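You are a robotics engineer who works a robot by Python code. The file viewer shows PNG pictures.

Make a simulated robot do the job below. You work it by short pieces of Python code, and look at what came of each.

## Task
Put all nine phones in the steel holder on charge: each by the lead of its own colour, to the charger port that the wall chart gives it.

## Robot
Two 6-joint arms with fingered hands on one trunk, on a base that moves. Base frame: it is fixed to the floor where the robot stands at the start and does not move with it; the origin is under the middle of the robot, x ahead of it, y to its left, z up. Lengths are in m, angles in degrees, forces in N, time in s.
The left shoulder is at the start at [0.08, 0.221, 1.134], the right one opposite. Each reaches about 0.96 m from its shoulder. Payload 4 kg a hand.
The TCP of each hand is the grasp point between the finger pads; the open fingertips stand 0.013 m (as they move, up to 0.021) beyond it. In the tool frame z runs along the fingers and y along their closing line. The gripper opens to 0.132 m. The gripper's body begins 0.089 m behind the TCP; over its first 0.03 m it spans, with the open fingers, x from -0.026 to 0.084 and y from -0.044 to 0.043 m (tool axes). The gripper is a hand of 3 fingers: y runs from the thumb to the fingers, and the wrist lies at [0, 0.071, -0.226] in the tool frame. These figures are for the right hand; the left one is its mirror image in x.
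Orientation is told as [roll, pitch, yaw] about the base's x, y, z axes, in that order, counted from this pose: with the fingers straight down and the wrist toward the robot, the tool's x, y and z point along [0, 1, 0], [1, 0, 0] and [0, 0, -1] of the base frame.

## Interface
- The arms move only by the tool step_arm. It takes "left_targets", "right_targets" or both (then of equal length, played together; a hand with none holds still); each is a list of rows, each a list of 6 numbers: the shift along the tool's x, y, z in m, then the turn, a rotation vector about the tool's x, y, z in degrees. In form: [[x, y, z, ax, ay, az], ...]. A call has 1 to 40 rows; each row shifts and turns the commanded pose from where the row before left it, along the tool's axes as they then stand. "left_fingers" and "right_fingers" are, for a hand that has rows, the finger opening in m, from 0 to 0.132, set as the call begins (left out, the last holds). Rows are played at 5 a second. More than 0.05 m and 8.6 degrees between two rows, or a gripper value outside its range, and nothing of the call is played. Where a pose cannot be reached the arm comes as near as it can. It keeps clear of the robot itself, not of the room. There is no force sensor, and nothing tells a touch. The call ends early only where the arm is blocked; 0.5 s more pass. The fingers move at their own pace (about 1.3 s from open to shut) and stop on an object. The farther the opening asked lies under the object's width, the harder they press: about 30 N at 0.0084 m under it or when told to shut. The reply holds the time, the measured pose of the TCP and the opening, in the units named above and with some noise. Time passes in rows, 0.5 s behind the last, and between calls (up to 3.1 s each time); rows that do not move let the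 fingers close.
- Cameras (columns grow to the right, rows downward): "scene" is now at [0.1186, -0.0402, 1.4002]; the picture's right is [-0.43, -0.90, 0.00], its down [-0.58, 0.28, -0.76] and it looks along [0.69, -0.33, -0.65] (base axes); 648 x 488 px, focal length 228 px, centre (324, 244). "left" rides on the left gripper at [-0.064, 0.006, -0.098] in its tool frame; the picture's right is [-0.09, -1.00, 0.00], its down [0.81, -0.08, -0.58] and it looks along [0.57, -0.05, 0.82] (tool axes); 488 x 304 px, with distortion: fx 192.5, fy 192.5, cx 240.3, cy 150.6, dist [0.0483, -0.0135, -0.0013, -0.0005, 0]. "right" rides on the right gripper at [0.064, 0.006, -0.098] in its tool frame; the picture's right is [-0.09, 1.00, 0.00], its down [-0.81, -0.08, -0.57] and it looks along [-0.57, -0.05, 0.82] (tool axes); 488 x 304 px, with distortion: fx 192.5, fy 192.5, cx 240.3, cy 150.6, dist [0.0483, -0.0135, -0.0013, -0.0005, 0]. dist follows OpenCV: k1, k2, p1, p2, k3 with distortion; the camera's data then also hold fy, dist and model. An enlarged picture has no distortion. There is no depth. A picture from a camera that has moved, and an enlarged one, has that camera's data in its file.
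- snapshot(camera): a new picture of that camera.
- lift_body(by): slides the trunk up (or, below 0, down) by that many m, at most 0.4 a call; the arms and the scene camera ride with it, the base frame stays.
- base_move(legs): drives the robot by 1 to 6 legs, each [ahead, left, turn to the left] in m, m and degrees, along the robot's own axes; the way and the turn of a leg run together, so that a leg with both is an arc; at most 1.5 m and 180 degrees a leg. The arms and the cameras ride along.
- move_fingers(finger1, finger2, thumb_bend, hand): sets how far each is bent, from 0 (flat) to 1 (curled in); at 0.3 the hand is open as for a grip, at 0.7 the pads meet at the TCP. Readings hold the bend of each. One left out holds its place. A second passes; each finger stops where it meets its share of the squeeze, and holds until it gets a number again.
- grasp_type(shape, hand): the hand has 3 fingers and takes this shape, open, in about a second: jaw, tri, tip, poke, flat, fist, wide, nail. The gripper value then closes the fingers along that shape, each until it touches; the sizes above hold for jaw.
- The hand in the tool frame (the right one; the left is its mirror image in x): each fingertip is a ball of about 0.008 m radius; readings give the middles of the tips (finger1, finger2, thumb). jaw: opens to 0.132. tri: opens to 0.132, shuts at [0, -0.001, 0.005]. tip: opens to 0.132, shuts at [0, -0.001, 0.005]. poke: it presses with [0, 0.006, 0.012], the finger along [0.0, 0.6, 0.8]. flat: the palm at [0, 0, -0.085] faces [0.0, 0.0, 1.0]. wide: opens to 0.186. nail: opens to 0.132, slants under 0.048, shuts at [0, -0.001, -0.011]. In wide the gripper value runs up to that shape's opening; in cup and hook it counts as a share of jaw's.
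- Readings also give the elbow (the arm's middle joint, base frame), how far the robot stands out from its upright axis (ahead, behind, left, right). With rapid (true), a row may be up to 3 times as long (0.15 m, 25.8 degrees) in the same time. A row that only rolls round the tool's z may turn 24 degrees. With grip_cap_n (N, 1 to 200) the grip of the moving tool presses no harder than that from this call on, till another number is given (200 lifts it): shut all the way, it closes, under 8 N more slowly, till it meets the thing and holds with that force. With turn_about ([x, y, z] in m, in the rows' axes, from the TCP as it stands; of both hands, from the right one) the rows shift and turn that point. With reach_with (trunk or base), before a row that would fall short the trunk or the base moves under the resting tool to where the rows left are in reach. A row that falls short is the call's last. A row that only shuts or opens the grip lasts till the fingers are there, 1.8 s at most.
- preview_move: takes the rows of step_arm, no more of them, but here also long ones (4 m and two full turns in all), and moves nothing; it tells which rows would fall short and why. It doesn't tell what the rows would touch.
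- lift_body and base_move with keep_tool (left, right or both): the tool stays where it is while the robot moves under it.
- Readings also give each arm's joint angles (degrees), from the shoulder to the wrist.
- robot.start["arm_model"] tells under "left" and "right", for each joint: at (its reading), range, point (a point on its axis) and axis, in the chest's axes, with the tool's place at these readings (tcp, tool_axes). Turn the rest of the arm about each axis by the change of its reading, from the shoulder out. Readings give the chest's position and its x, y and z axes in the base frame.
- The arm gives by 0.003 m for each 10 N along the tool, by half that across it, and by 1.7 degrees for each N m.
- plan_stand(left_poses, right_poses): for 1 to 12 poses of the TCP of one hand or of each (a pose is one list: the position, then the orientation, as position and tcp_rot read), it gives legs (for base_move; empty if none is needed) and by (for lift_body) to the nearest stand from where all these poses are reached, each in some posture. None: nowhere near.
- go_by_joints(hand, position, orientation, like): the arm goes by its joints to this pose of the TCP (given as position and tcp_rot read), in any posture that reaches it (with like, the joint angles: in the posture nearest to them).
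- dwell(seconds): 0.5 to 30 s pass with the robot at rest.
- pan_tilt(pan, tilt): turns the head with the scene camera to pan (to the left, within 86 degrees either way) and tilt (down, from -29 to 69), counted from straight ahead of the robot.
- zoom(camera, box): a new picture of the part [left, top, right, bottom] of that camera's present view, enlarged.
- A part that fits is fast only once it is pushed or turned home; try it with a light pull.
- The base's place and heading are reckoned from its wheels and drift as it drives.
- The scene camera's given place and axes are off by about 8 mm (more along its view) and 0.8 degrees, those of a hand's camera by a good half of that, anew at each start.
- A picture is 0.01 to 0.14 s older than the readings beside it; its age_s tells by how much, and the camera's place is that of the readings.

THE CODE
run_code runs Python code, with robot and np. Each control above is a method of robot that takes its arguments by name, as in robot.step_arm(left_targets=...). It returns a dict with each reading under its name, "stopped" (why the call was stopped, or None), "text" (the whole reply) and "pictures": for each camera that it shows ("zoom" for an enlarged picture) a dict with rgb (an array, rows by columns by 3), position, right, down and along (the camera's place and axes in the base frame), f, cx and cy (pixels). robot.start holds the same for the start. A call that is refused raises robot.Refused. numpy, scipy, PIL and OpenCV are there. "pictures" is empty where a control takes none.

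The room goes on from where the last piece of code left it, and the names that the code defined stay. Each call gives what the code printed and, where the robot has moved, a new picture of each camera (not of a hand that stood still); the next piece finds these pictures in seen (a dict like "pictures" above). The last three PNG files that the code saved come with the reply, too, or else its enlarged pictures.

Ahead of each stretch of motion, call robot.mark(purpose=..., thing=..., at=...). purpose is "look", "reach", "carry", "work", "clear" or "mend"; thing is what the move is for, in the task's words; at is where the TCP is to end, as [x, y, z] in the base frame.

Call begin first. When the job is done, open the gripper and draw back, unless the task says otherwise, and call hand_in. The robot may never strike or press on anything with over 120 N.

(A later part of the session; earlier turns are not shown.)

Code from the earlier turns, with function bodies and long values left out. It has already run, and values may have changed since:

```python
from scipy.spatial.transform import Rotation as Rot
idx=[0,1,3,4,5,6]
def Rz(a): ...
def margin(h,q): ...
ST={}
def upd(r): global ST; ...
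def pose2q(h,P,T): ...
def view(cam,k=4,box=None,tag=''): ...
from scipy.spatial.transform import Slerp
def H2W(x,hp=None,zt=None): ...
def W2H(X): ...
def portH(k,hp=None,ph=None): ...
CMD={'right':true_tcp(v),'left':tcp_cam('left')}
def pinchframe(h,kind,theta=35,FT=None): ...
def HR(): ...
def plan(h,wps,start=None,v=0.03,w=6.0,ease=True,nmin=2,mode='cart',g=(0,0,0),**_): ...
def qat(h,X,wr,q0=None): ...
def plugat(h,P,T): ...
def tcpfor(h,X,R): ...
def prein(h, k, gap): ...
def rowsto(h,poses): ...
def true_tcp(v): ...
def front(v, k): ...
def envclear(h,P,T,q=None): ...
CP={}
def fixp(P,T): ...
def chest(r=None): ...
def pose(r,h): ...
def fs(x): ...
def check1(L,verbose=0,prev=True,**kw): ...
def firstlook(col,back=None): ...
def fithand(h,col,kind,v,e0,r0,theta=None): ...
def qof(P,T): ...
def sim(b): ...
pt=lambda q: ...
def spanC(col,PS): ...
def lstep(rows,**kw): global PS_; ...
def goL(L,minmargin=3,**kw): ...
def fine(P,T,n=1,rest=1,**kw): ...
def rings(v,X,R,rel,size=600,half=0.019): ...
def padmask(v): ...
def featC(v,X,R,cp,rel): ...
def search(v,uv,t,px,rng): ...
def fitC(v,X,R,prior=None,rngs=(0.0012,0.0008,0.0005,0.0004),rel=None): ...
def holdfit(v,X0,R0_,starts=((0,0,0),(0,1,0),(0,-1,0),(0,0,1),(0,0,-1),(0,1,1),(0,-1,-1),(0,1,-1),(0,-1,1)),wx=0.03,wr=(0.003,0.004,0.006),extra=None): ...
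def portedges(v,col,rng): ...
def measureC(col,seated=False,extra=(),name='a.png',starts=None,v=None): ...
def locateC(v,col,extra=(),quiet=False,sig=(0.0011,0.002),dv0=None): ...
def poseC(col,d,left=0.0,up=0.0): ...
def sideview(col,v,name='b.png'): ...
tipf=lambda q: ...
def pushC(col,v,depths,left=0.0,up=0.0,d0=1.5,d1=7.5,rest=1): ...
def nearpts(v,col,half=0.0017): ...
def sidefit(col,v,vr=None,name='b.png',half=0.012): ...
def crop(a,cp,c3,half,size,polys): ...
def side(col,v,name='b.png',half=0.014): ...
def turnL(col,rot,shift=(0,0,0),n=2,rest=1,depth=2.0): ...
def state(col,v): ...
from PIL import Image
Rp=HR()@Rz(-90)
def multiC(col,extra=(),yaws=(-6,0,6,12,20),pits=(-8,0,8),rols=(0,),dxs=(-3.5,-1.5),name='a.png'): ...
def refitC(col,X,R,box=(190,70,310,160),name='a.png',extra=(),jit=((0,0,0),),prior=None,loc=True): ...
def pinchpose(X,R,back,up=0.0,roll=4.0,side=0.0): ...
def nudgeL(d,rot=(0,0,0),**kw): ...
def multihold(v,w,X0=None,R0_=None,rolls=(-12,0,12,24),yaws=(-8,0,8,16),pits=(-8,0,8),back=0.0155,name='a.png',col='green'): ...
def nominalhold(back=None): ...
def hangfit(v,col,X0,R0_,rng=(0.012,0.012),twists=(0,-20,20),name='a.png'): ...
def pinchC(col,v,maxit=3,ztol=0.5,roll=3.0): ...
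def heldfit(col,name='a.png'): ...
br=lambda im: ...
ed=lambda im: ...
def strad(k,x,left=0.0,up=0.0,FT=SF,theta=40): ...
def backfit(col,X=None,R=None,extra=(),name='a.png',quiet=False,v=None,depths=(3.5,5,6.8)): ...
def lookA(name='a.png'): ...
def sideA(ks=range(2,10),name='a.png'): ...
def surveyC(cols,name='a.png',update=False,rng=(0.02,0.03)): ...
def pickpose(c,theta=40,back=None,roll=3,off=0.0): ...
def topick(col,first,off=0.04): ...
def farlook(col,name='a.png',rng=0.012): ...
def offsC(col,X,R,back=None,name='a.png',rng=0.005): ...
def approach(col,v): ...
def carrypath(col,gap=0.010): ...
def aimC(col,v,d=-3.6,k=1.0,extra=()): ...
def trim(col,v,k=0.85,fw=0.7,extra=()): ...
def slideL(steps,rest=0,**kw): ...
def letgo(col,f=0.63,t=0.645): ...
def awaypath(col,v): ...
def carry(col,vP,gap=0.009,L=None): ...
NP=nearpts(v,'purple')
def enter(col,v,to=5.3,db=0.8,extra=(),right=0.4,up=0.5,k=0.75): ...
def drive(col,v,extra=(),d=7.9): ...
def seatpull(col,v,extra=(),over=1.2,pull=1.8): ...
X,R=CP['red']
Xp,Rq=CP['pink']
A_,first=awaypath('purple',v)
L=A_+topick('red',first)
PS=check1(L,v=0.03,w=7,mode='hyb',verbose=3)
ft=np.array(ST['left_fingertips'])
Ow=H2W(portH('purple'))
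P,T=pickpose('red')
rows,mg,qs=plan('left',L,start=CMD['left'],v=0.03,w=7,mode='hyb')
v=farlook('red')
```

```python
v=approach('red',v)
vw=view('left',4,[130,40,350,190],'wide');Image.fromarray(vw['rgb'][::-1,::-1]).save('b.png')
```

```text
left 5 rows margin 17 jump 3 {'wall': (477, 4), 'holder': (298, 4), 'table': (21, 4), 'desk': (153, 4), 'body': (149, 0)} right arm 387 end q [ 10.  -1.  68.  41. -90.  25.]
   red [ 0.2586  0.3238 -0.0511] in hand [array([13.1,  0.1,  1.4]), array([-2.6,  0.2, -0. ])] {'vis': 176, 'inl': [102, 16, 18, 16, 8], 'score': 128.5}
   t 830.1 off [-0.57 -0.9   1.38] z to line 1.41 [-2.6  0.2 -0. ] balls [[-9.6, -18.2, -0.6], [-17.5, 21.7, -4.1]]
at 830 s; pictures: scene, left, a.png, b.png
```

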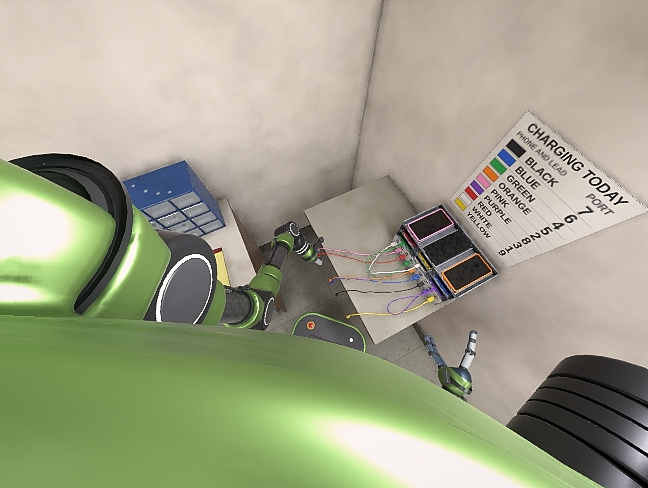

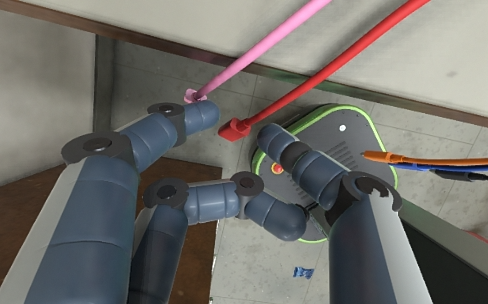

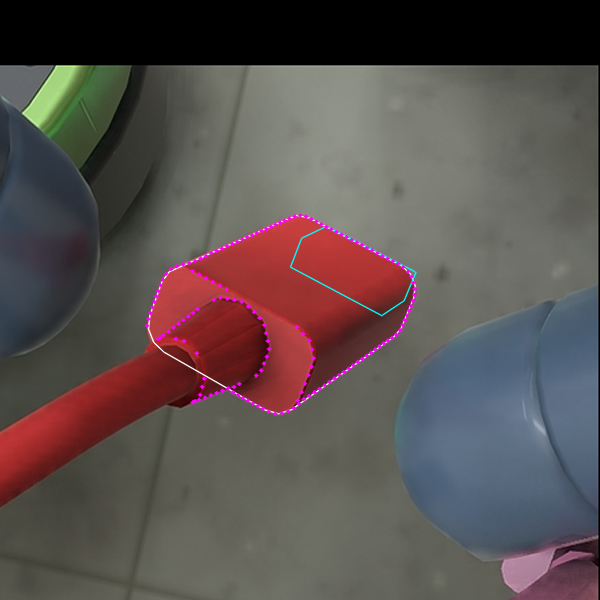

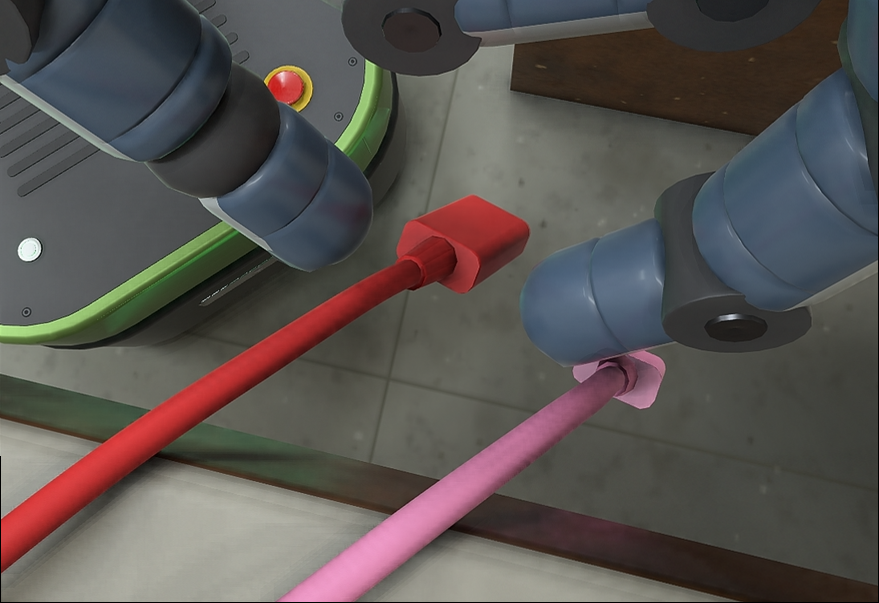

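```python
vP=pinchC('red',v)
```

```text
red [ 0.26    0.3235 -0.0528] in hand [array([12.9, -1.3, -1.3]), array([-2.7,  0.1, -0.1])] {'vis': 179, 'inl': [102, 16, 16, 17, 7], 'score': 125.8}
   t 830.6 off [-0.82 -2.33 -1.34] z to line -1.81 [-2.7  0.1 -0.1] balls [[-9.4, -16.9, 2.2], [-17.3, 23.0, -1.3]]
   red [ 0.2591  0.3238 -0.0534] in hand [array([13.1,  1. , -1.6]), array([-2.9,  0.1, -0.1])] {'vis': 180, 'inl': [104, 16, 17, 17, 8], 'score': 127.6}
   t 831.3 off [-0.63  0.04 -1.59] z to line -1.21 [-2.9  0.1 -0.1] balls [[-9.6, -19.3, 2.2], [-17.4, 20.6, -1.0]]
   red [ 0.2581  0.3244 -0.0514] in hand [array([12.1,  1.1, -0.3]), array([-2.4,  0.4,  0.1])] {'vis': 178, 'inl': [104, 24, 17, 14, 11], 'score': 134.2}
   t 831.9 off [-1.6   0.09 -0.3 ] z to line 0.09 [-2.4  0.4  0.1] balls [[-8.7, -19.2, 1.0], [-16.4, 20.6, -2.6]]
Traceback (most recent call last):
  File "code366", line 1, in <module>
    vP=pinchC('red',v)
  File "code315", line 6, in pinchC
    assert it<maxit,'not centred'
           ^^^^^^^^
AssertionError: not centred
at 832 s; pictures: scene, a.png
```

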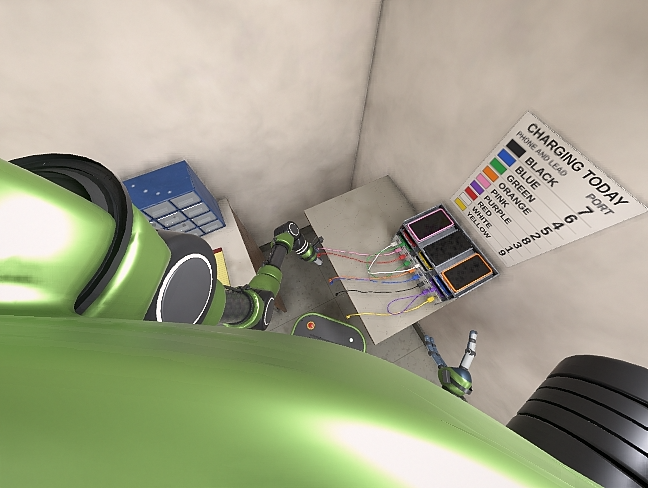

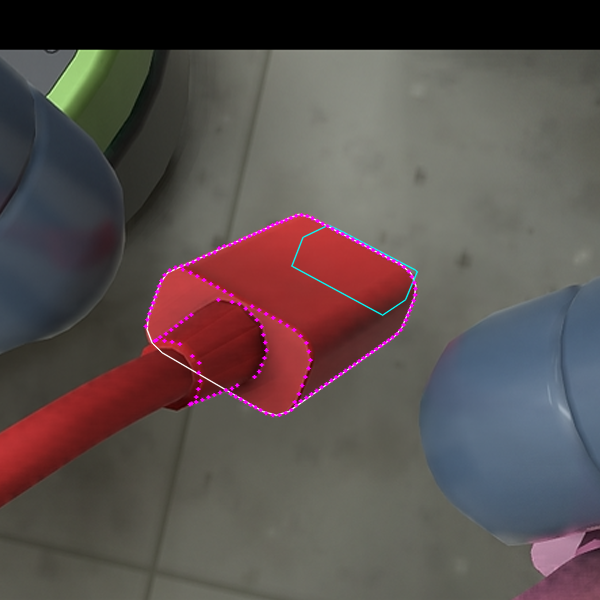

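```python
Z0=-1.0
def nudgeP(d,rot=(0,0,0),**kw):
    P,T=CMD['left'];B,g=pinchframe('left','C',40);F=T@B;o=P+T@g+F@np.array(d)/1000;T2=F@Rot.from_rotvec(np.radians(rot)).as_matrix()@B.T;P2=o-T2@g
    n=int(max(1,np.ceil(np.linalg.norm(d)/4),np.ceil(np.linalg.norm(rot)/4)));sl=Slerp([0,1],Rot.from_matrix([T,T2]))
    rows,_=rowsto('left',[(P+(P2-P)*(i+1)/n,sl((i+1)/n).as_matrix()) for i in range(n)]);lstep(rows+[[0]*6],**kw)
def pinchC(col,v,maxit=2,ztol=0.65,roll=3.0,gain=0.72):
    for it in range(maxit+1):
        X,R=v['plug'];e=v['e'];ez=v['ez']-Z0;r=v['r']+[roll,0,0]
        if (-1.5<e[0]<2.0 and abs(e[1])<2.4 and abs(ez)<ztol and abs(r[0])<3.0 and abs(r[2])<3.5 and abs(r[1])<4): break
        assert it<maxit,'not centred'
        m=np.where(np.abs(e)>(0.8,1.3,0),e*gain,0);m[2]=gain*ez+v['s']*m[1]
        CMD['left']=true_tcp(v);nudgeP(m,np.where(np.abs(r)>2,r,0))
        v=offsC(col,X,R)
    upd(robot.move_fingers(finger1=0.76,thumb_bend=0.76,hand='left'))
    print('closed',ST['left_bend'],ST['left_gripper_width'],np.array(ST['left_fingertips'])[[0,2]].tolist(),'t',ST['t'])
    return heldfit(col)
v=offsC('red',*CP['red'])
vP=pinchC('red',v,maxit=1)
```

```text
red [ 0.2581  0.3244 -0.0514] in hand [array([12.1,  1.1, -0.3]), array([-2.4,  0.4,  0.1])] {'vis': 178, 'inl': [104, 24, 17, 14, 11], 'score': 134.3}
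   t 831.9 off [-1.59  0.09 -0.3 ] z to line 0.09 [-2.4  0.4  0.1] balls [[-8.7, -19.2, 1.0], [-16.4, 20.6, -2.6]]
   red [ 0.259   0.3229 -0.0512] in hand [array([14.1,  0.7,  0. ]), array([-2.7,  0.2, -0.1])] {'vis': 177, 'inl': [103, 13, 18, 16, 7], 'score': 125.7}
   t 832.6 off [ 0.38 -0.28  0.  ] z to line 0.26 [-2.7  0.2 -0.1] balls [[-10.6, -18.9, 0.7], [-18.4, 21.0, -2.7]]
Traceback (most recent call last):
  File "code367", line 18, in <module>
    vP=pinchC('red',v,maxit=1)
  File "code367", line 10, in pinchC
    assert it<maxit,'not centred'
           ^^^^^^^^
AssertionError: not centred
at 833 s; pictures: scene, a.png
```

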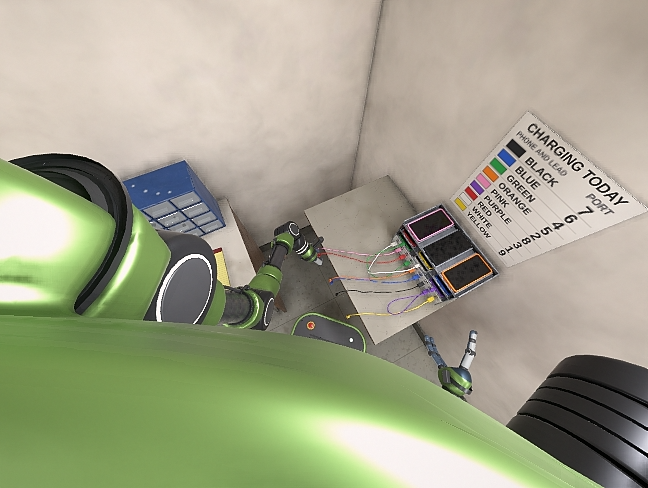

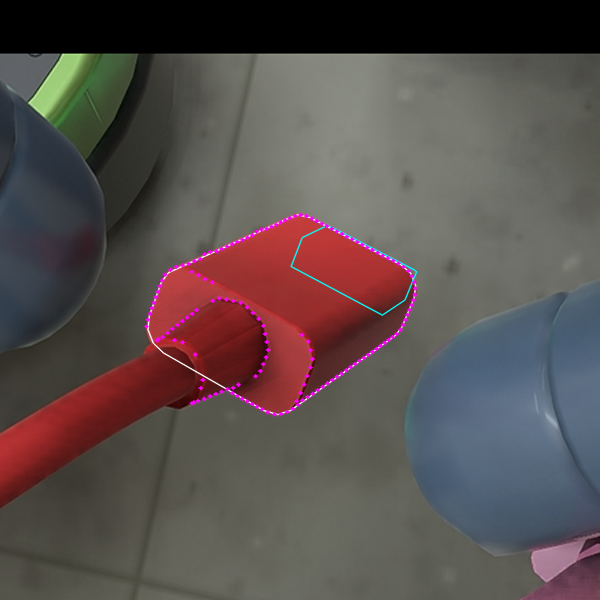

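```python
vP=pinchC('red',v,maxit=1,ztol=1.0,gain=0.7)
```

```text
red [ 0.2588  0.3227 -0.0506] in hand [array([15.7,  0.4, -1.2]), array([-2.7,  0.1, -0.1])] {'vis': 178, 'inl': [103, 14, 18, 16, 8], 'score': 125.0}
   t 833.2 off [ 2.01 -0.61 -1.21] z to line -1.07 [-2.7  0.1 -0.1] balls [[-12.2, -18.6, 1.9], [-20.1, 21.3, -1.5]]
Traceback (most recent call last):
  File "code368", line 1, in <module>
    vP=pinchC('red',v,maxit=1,ztol=1.0,gain=0.7)
  File "code367", line 10, in pinchC
    assert it<maxit,'not centred'
           ^^^^^^^^
AssertionError: not centred
at 833 s; pictures: scene, a.png
```

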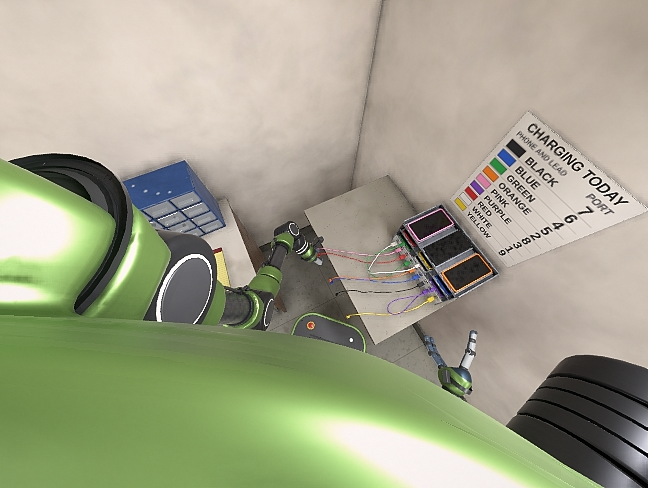

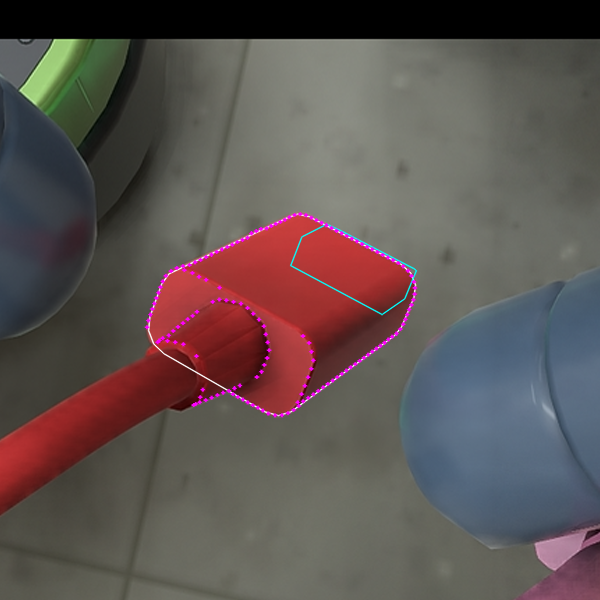

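```python
upd(robot.move_fingers(finger1=0.76,thumb_bend=0.76,hand='left'))
print('closed',ST['left_bend'],ST['left_gripper_width'],np.array(ST['left_fingertips'])[[0,2]].tolist(),'t',ST['t'])
BK=0.0155;vP=heldfit('red');BK=0.0137
```

```text
closed [0.65, 1.0, 0.74] 0.0081 [[-0.012, 0.0158, 0.0049], [0.0001, -0.0032, 0.0015]] t 834.3
   held [array([16.8, -3.6,  2.8]), array([10.5, -2.2,  2.7])] balls [[-15.6, -10.4, -0.3], [-15.7, 12.4, -1.0]] {'vis': 120, 'inl': [45, 5, 10, 16, 8], 'score': 65.0}
at 834 s; pictures: scene, left, a.png
```

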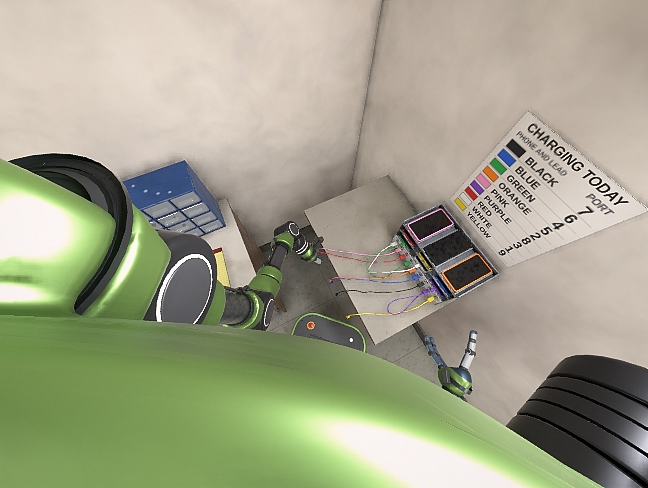

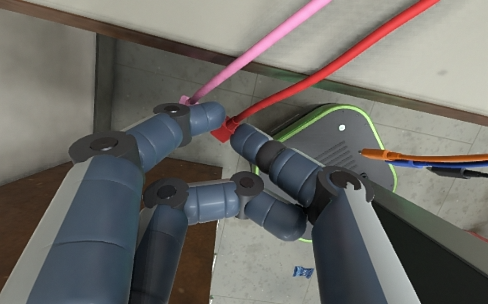

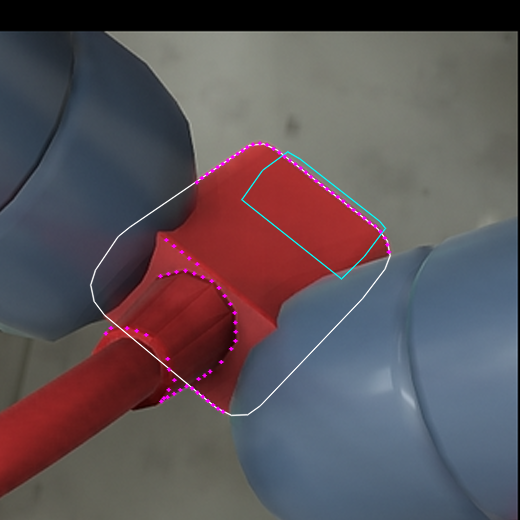

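```python
def carrypath(col,gap=0.010,out=0.003):
    X,R=plugat('left',*CMD['left']);x=W2H(X);p=portH(col);hz=max(p[2]+0.02,0.11)
    w1=tcpfor('left',H2W([x[0]-0.003,x[1]+out,x[2]+0.04]),R)
    q0=qof(*CMD['left']);Rin=prein('left',col,gap);q1=qof(*Rin)
    mid=lambda X,f:qat('left',X,(q0+(q1-q0)*f)[3:],list((q0+(q1-q0)*f)[:3]))
    return [w1,mid((x[0]*0.9+p[0]*0.1,0.292,0.055),0.15),mid((x[0]*0.55+p[0]*0.45+0.01,0.19,hz),0.55),tcpfor('left',H2W(p+[0.003,0.06,0.008]),HR()@Rz(-87)),tcpfor('left',H2W(p+[0,0.007+gap+0.006,0.0]),HR()@Rz(-90)),Rin]
CMD['left']=true_tcp(vP);L=carrypath('red',0.009,0.005)
v=carry('red',vP,L=L)
```

```text
left 29 rows margin 20 jump 6 {'wall': (214, 28), 'holder': (19, 28), 'table': (22, 0), 'desk': (158, 0), 'body': (66, 10)} right arm 324 end q [-39.  13.  78. -23. -75. -54.]
   span 0.341 0.341
   loc specks 9 digits 2 extra 0 ports {'red': 42, 'yellow': 42} med 0.04 0.02 dv [-1.1  1.2 -0.2] [ 0.16 -0.06 -0.04] sd [0.12 0.17 0.14]
   tip in/left/up [-11.73   0.93   1.29] ang [-0.3 -0.5  0.7] | slip [-0.4  0.1  0.5] [-0.3 -0.7  0.6] lag [ 2.35 -0.71 -0.84] front -3.79 {'vis': 119, 'inl': [47, 13, 17, 15, 5], 'score': 68.4} t 840.6
   bend [0.65, 1.0, 0.74] open 0.0081 in hand [array([16.3, -3.6,  3.3]), array([10.1, -3. ,  3.2])] balls [[-15.3, -10.3, -0.6], [-15.2, 12.5, -1.2]]
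at 841 s; pictures: scene, left, a.png, b.png
```

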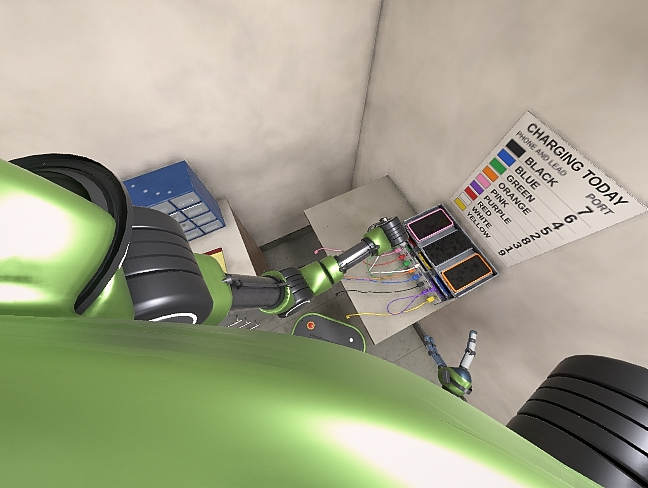

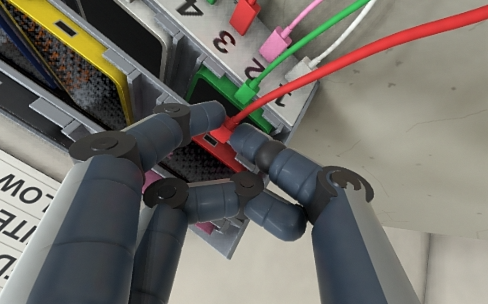

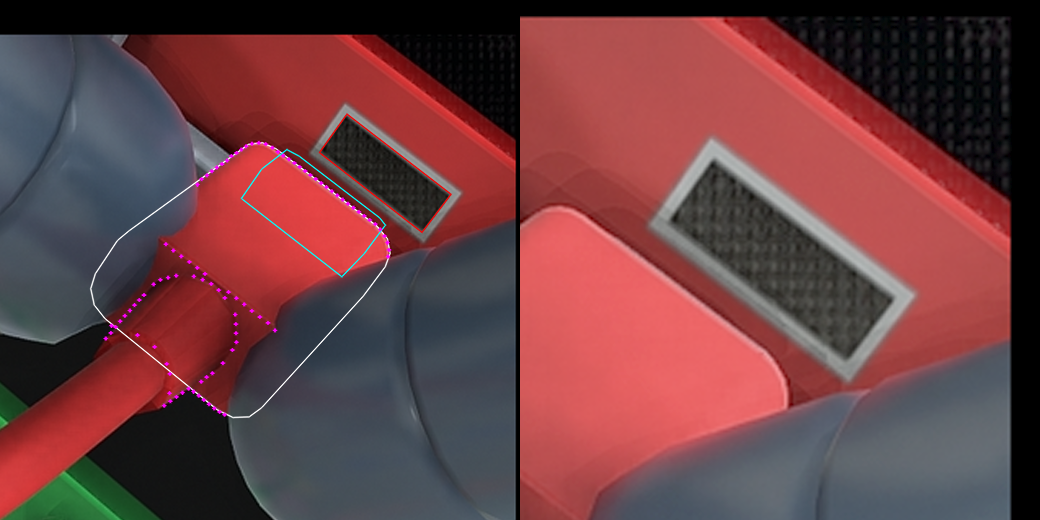

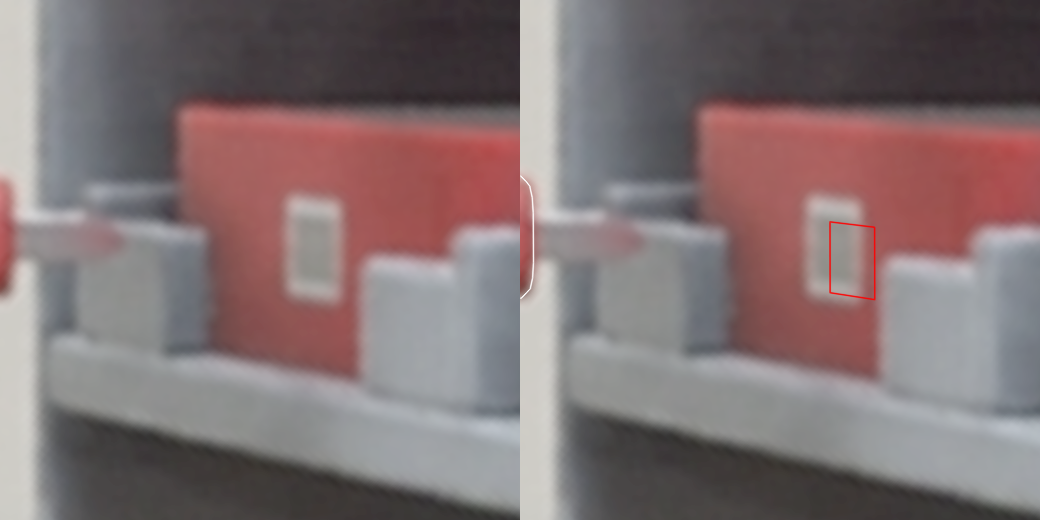

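```python
BIAS=np.array([-0.25,0.55])
NP=nearpts(v,'red');print(len(NP))
v=aimC('red',v,d=-4.5,k=0.6,extra=NP);a=side('red',v)
```

```text
17
   loc specks 10 digits 2 extra 17 ports {'red': 27, 'yellow': 42} med 0.08 0.03 dv [0.3 2.3 1. ] [ 0.09 -0.02  0.05] sd [0.1  0.13 0.09]
   tip in/left/up [-4.03  0.2   0.41] ang [-0.4 -0.3 -0.1] | slip [-0.3 -0.   0.1] [-0.2  0.   0. ] lag [-0.78 -0.05  0.75] front -1.35 {'vis': 118, 'inl': [47, 12, 16, 16, 3], 'score': 68.5} t 842.1
at 842 s; pictures: scene, left, a.png, b.png
```

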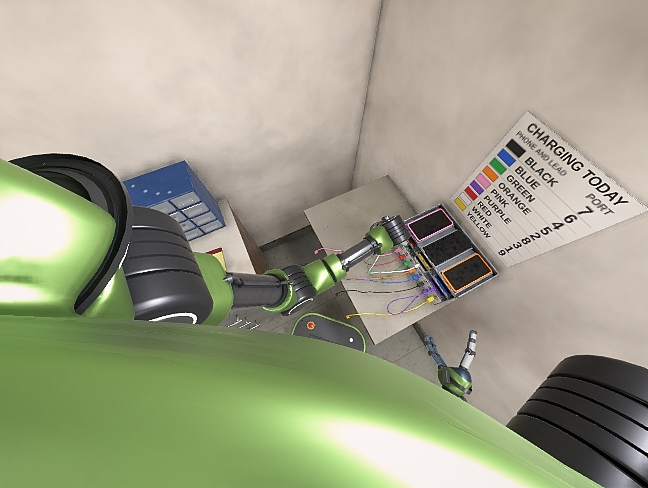

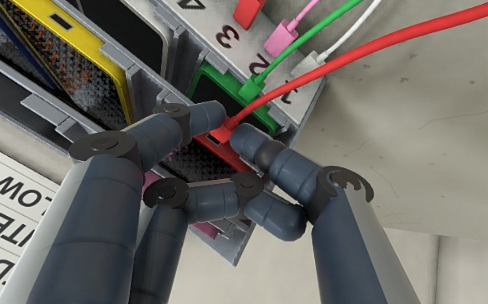

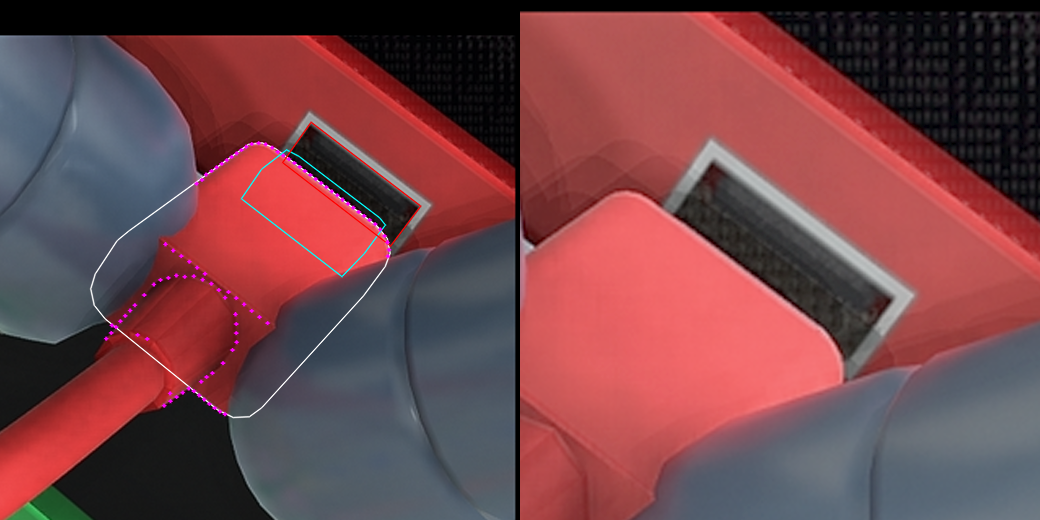

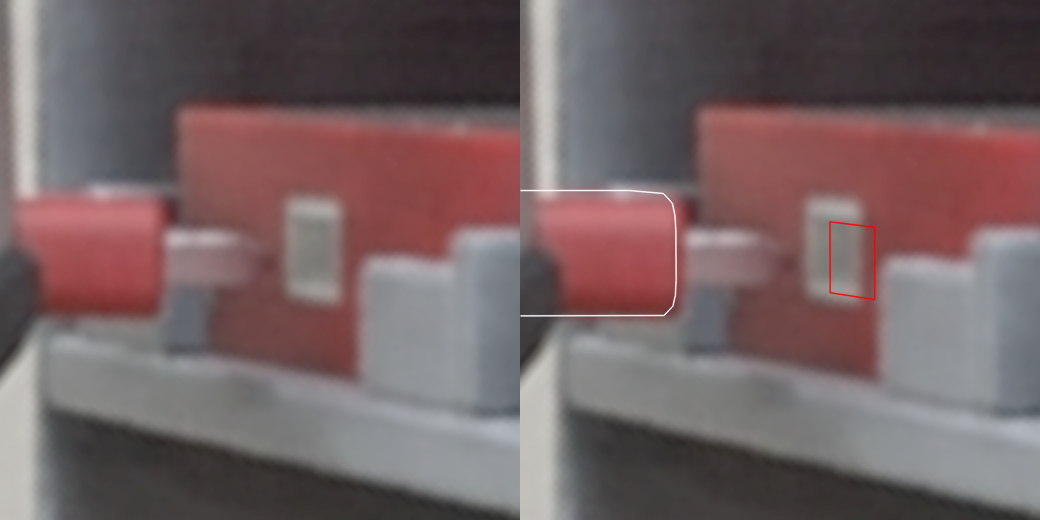

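```python
BIAS=np.array([-0.38,0.75])
v=enter('red',v,to=5.6,db=1.5,extra=NP,right=0.2)
ok=lambda v:v['lag'][0]<4.2 and np.abs(v['ang']).max()<3 and np.abs(v['tip'][1:]-BIAS).max()<0.8 and front(v,v['tag'].split()[1])>0.55
if ok(v): v=drive('red',v,NP,d=9.5)
```

```text
slide [ 8.1 -0.6  0.8]
   loc specks 9 digits 2 extra 17 ports {'red': 16, 'yellow': 42} med 0.09 0.07 dv [-0.1  1.5  0.7] [-0.   -0.09 -0.06] sd [0.14 0.12 0.11]
   tip in/left/up [ 0.44 -0.4   0.92] ang [-0.5 -0.3  1.3] | slip [-1.   0.5  0.1] [-0.1 -0.   1.4] lag [1.9  0.58 1.15] front 1.08 {'vis': 121, 'inl': [46, 9, 18, 13, 5], 'score': 67.4} t 843.7
   bend [0.65, 1.0, 0.74] open 0.008 in hand [array([15. , -3.3,  3.6]), array([ 9.8, -3.1,  4.6])] balls [[-14.3, -10.4, -1.0], [-13.6, 12.4, -1.4]]
slide [9.5 0.2 0.5]
   loc specks 11 digits 2 extra 17 ports {'yellow': 31} med 0.07 0.09 dv [-1.   1.6 -0.4] [ 0.12 -0.02 -0.04] sd [0.19 0.17 0.13]
   tip in/left/up [ 5.6  -0.36  1.06] ang [-1.1 -0.4  0.5] | slip [-1.7  0.3  0. ] [-0.6 -0.3 -0.7] lag [4.5  0.85 1.5 ] front 3.44 {'vis': 123, 'inl': [48, 15, 17, 12, 9], 'score': 70.1} t 844.9
   bend [0.66, 1.0, 0.74] open 0.0077 in hand [array([13.3, -3.1,  3.5]), array([ 9.2, -3.3,  3.9])] balls [[-12.6, -10.2, -0.3], [-12.2, 13.2, -1.7]]
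at 845 s; pictures: scene, left, a.png, b.png
```

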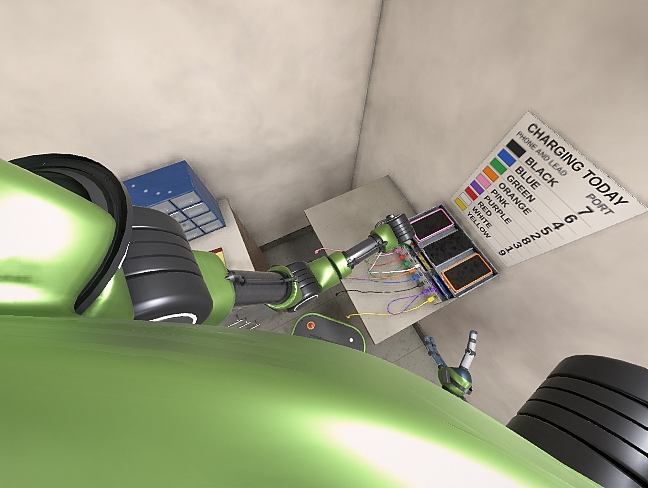

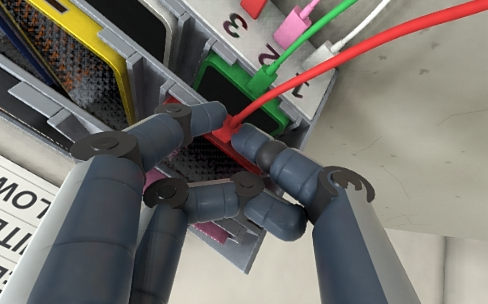

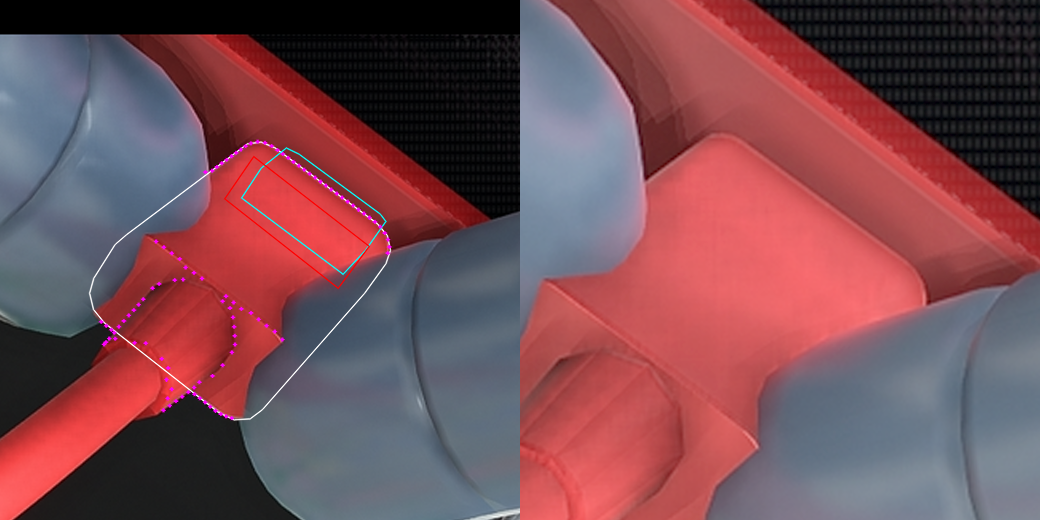

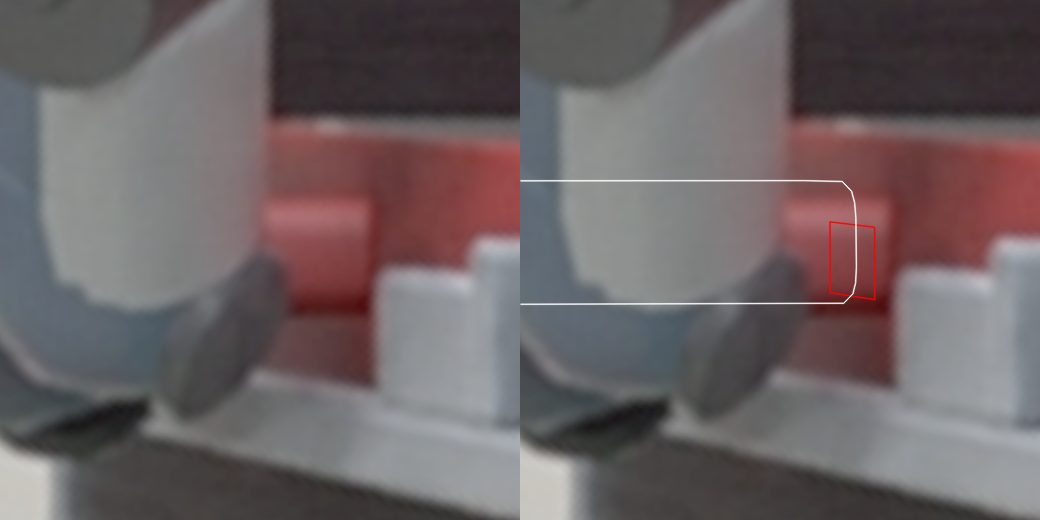

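```python
v=seatpull('red',v,NP,over=1.0,pull=2.2)
assert front(v,'red')>3.15
v=letgo('red',0.635,0.64);print(ST['left_fingertips'])
A_,first=awaypath('red',v);E1=1.5
L=A_+topick('yellow',first);PS=check1(L,v=0.03,w=7,mode='hyb',verbose=3)
```

```text
slide [-6.7  0.1 -0.5]
   loc specks 11 digits 2 extra 17 ports {'yellow': 32} med 0.08 0.09 dv [-1.4  1.   0.3] [ 0.12 -0.06 -0.06] sd [0.2  0.18 0.14]
   tip in/left/up [ 5.44 -0.32  1.06] ang [-1.   1.8  0.3] | slip [ 0.9 -0.2 -0.8] [ 0.1  2.3 -0.1] lag [-1.12  0.74 -0.03] front 3.7 {'vis': 117, 'inl': [44, 12, 17, 11, 9], 'score': 64.6} t 846.2
   bend [0.66, 1.0, 0.74] open 0.0079 in hand [array([14.2, -3.1,  2.8]), array([ 9.3, -1. ,  4. ])] balls [[-13.6, -10.7, -0.6], [-13.1, 13.3, -1.5]]
   loc specks 7 digits 2 extra 17 ports {'yellow': 29} med 0.08 0.1 dv [-1.4  1.   0.3] [ 0.13 -0.06 -0.05] sd [0.21 0.22 0.14]
   front [-0.89  0.44  0.77] tip [6.11 0.38 0.71] ang [-2.3  0.5 -0.4] lag [-1.39  0.22 -0.57] {'vis': 177, 'inl': [103, 18, 18, 14, 5], 'score': 122.6} balls [[-12.3, -13.4, 2.2], [-18.2, 25.5, -8.7]]
   front 3.44 [0.62, 1.0, 0.64]
[[-0.0116, 0.0191, 0.0063], [0.0117, -0.0216, -0.044], [0.0002, -0.0199, 0.0044]]
  left 37 rows margin 23 jump 7 {'wall': (201, 0), 'holder': (9, 0), 'table': (47, 33), 'desk': (127, 36), 'body': (64, 14)} right arm 250 end q [-64. -27.  72. 141. -29. -11.]
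     0 [0.11  0.015 0.135] [-40.  16.  77. -23. -76. -54.]
     3 [0.109 0.071 0.164] [-39.   7.  93. -22. -83. -58.]
     6 [0.101 0.107 0.164] [-37.  -0. 101. -15. -81. -56.]
     9 [0.09  0.134 0.162] [-32.  -7. 104.  -2. -77. -52.]
     12 [0.076 0.154 0.159] [-27. -12. 104.  16. -71. -47.]
     15 [0.06  0.174 0.156] [-24. -17. 101.  36. -64. -41.]
     18 [0.045 0.196 0.151] [-24. -22.  98.  54. -58. -36.]
     21 [0.029 0.223 0.143] [-27. -26.  96.  70. -52. -31.]
     24 [0.01  0.251 0.124] [-34. -30.  93.  87. -47. -26.]
     27 [-0.008  0.28   0.094] [-42. -32.  90. 104. -41. -22.]
     30 [-0.025  0.31   0.057] [-52. -32.  87. 119. -36. -17.]
     33 [-0.037  0.34  -0.002] [-60. -30.  79. 134. -31. -13.]
     36 [-0.044  0.357 -0.048] [-64. -27.  72. 141. -29. -11.]
at 847 s; pictures: scene, left, b.png, a.png
```

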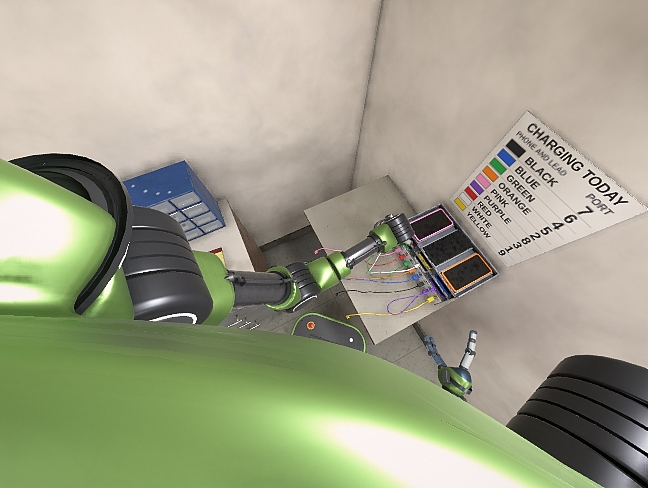

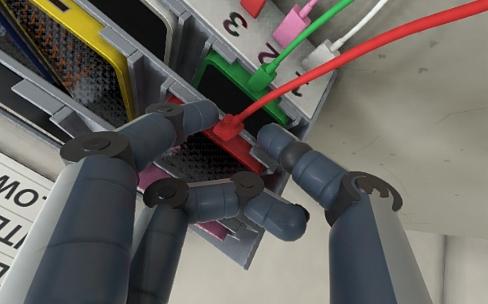

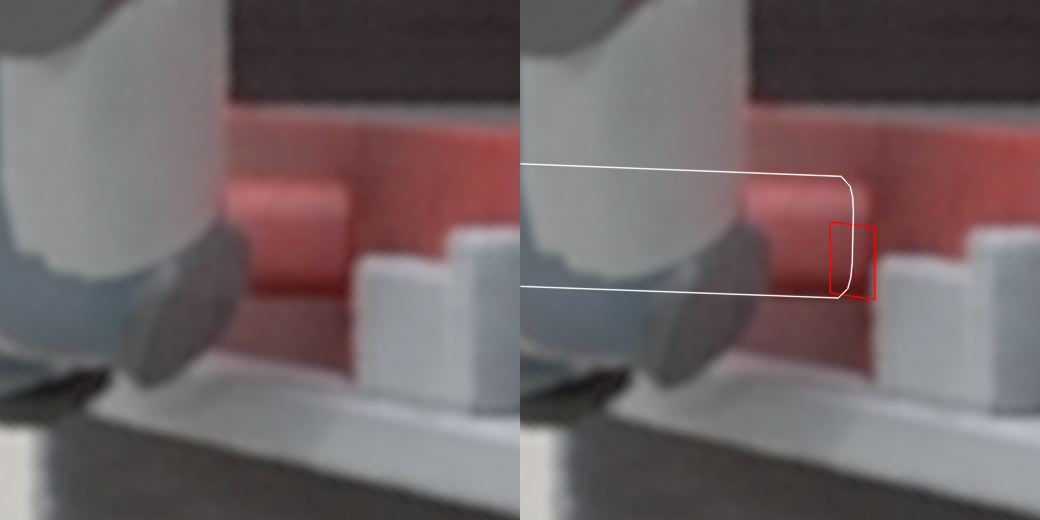

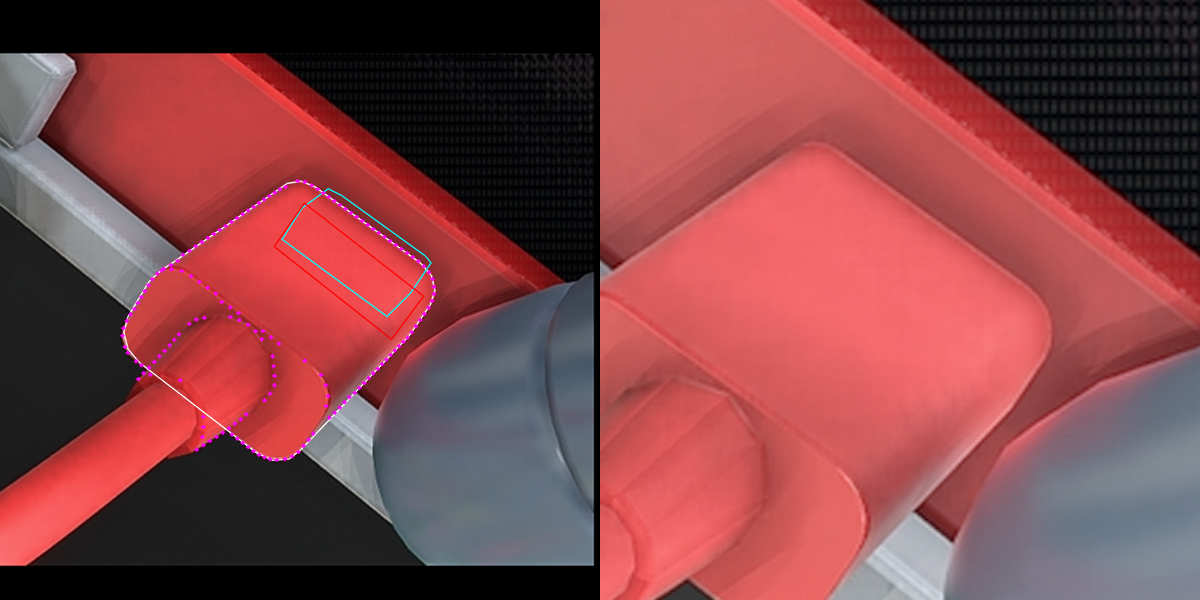

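```python
q=pose2q('left',*pickpose('yellow'));print(q[idx].round(0),margin('left',q),envclear('left',*pickpose('yellow')),(HR().T@CP['yellow'][1]).round(2))
robot.mark(purpose='reach',thing='yellow lead, phone-end plug',at=pickpose('yellow')[0].round(3).tolist())
rows,mg,qs=plan('left',L,start=CMD['left'],v=0.03,w=7,mode='hyb');lstep(rows,grip_cap_n=24)
v=farlook('yellow')
```

```text
[-60. -20.  60. 139. -34. -11.] 25.352274452906016 {'wall': np.float64(0.5167247778587768), 'holder': np.float64(0.32599241583401045), 'table': np.float64(0.03513556700900422), 'desk': np.float64(0.1263159572492126), 'body': np.float64(0.1136285593202791)} [[-0.   -1.   -0.04]
 [ 0.14 -0.04  0.99]
 [-0.99 -0.01  0.14]]
   yellow [-0.0393  0.3243 -0.0921] in hand [array([ 35. ,   0.5, -31.9]), array([-3.1, -1.1, -0.4])] {'vis': 191, 'inl': [116, 8, 18, 18, 7], 'score': 137.3}
   moved [-0.1 -1.  -0.5] along ray -0.0 [-0.2 -0.9 -0.6] specks 0 [0. 0. 0.]
at 856 s; pictures: scene, left, a.png
```

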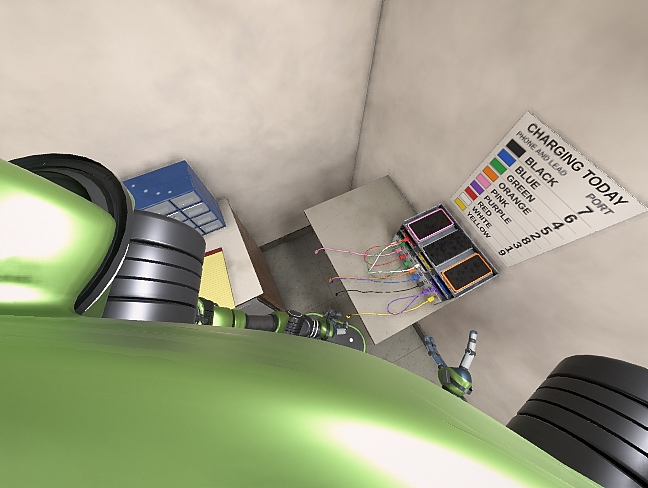

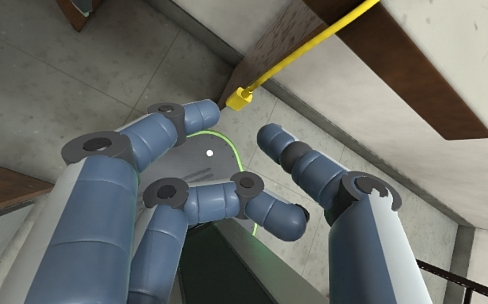

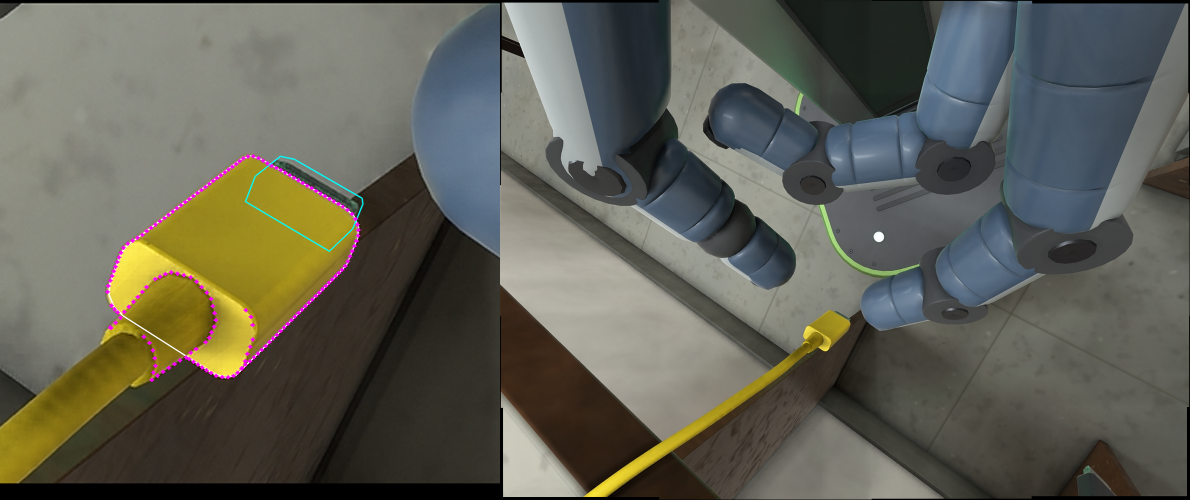

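```python
BK=0.0140
v=approach('yellow',v)
vP=pinchC('yellow',v,ztol=0.85)
```

```text
left 5 rows margin 21 jump 3 {'wall': (516, 4), 'holder': (325, 4), 'table': (34, 4), 'desk': (125, 0), 'body': (115, 4)} right arm 283 end q [-60. -20.  61. 138. -33. -10.]
   yellow [-0.0383  0.325  -0.0918] in hand [array([15.7,  2.2, -1.4]), array([-1.8,  0.6,  0.4])] {'vis': 177, 'inl': [103, 24, 17, 15, 11], 'score': 135.3}
   t 857.5 off [ 1.73  0.67 -1.36] z to line -0.58 [-1.8  0.6  0.4] balls [[-12.4, -20.7, 1.3], [-19.1, 19.7, -2.1]]
closed [0.66, 1.0, 0.72] 0.0082 [[-0.0121, 0.0158, 0.0041], [-0.0006, -0.0049, 0.0021]] t 858.6
   held [array([16.1, -3.5,  1.2]), array([ 5.7, -0.3, -0.5])] balls [[-14.9, -11.0, 0.5], [-16.4, 12.7, -0.3]] {'vis': 111, 'inl': [39, 13, 15, 16, 10], 'score': 64.9}
at 859 s; pictures: scene, left, a.png
```

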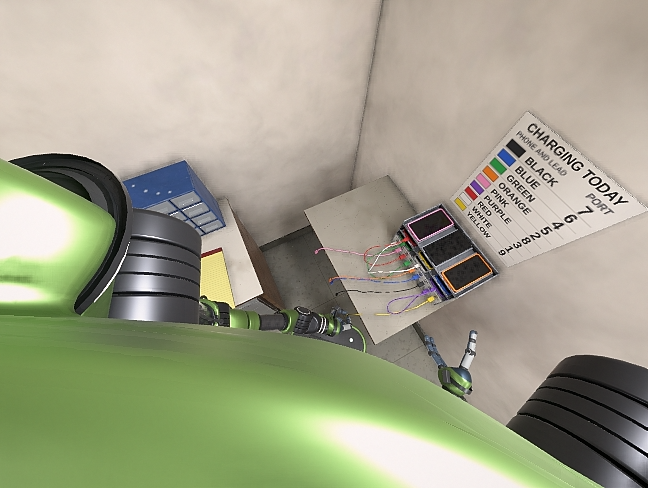

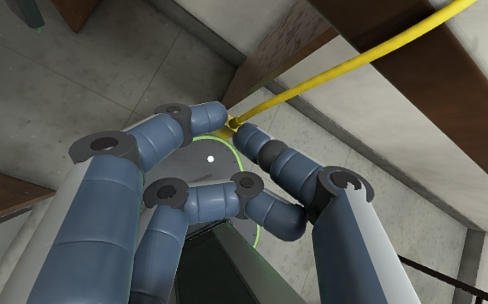

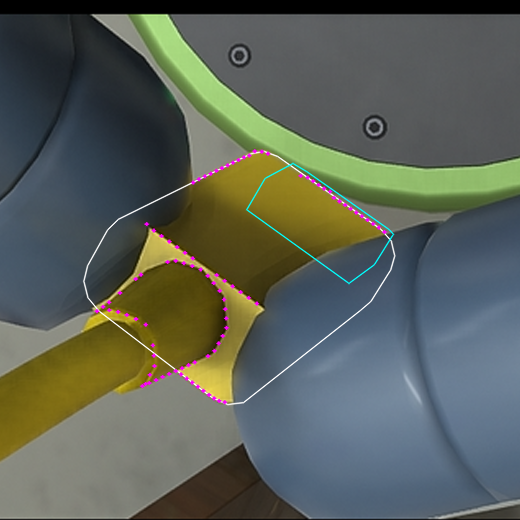

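```python
CMD['left']=true_tcp(vP);L=carrypath('yellow',0.009,0.0)
v=carry('yellow',vP,L=L)
```

```text
left 36 rows margin 28 jump 7 {'wall': (214, 35), 'holder': (20, 35), 'table': (27, 1), 'desk': (134, 0), 'body': (77, 21)} right arm 213 end q [-55.  14.  77. -32. -82. -35.]
   span 0.317 0.317
   loc specks 8 digits 5 extra 0 ports {'yellow': 42, 'blue': 42, 'pink': 42} med 0.13 0.04 dv [-1.3  2.5  0.2] [0.18 0.06 0.06] sd [0.08 0.12 0.1 ]
   tip in/left/up [-8.05 -1.02  0.14] ang [-1.5 -1.5  1.3] | slip [-0.4  0.2  0.4] [-1.4 -2.   1.3] lag [-1.42  1.4   0.37] front -3.19 {'vis': 133, 'inl': [47, 13, 16, 16, 6], 'score': 71.4} t 866.9
   bend [0.66, 1.0, 0.72] open 0.0081 in hand [array([15.6, -3.4,  1.6]), array([ 4.4, -2.4,  0.6])] balls [[-14.7, -11.0, 0.4], [-15.7, 12.8, 0.1]]
at 867 s; pictures: scene, left, a.png, b.png
```

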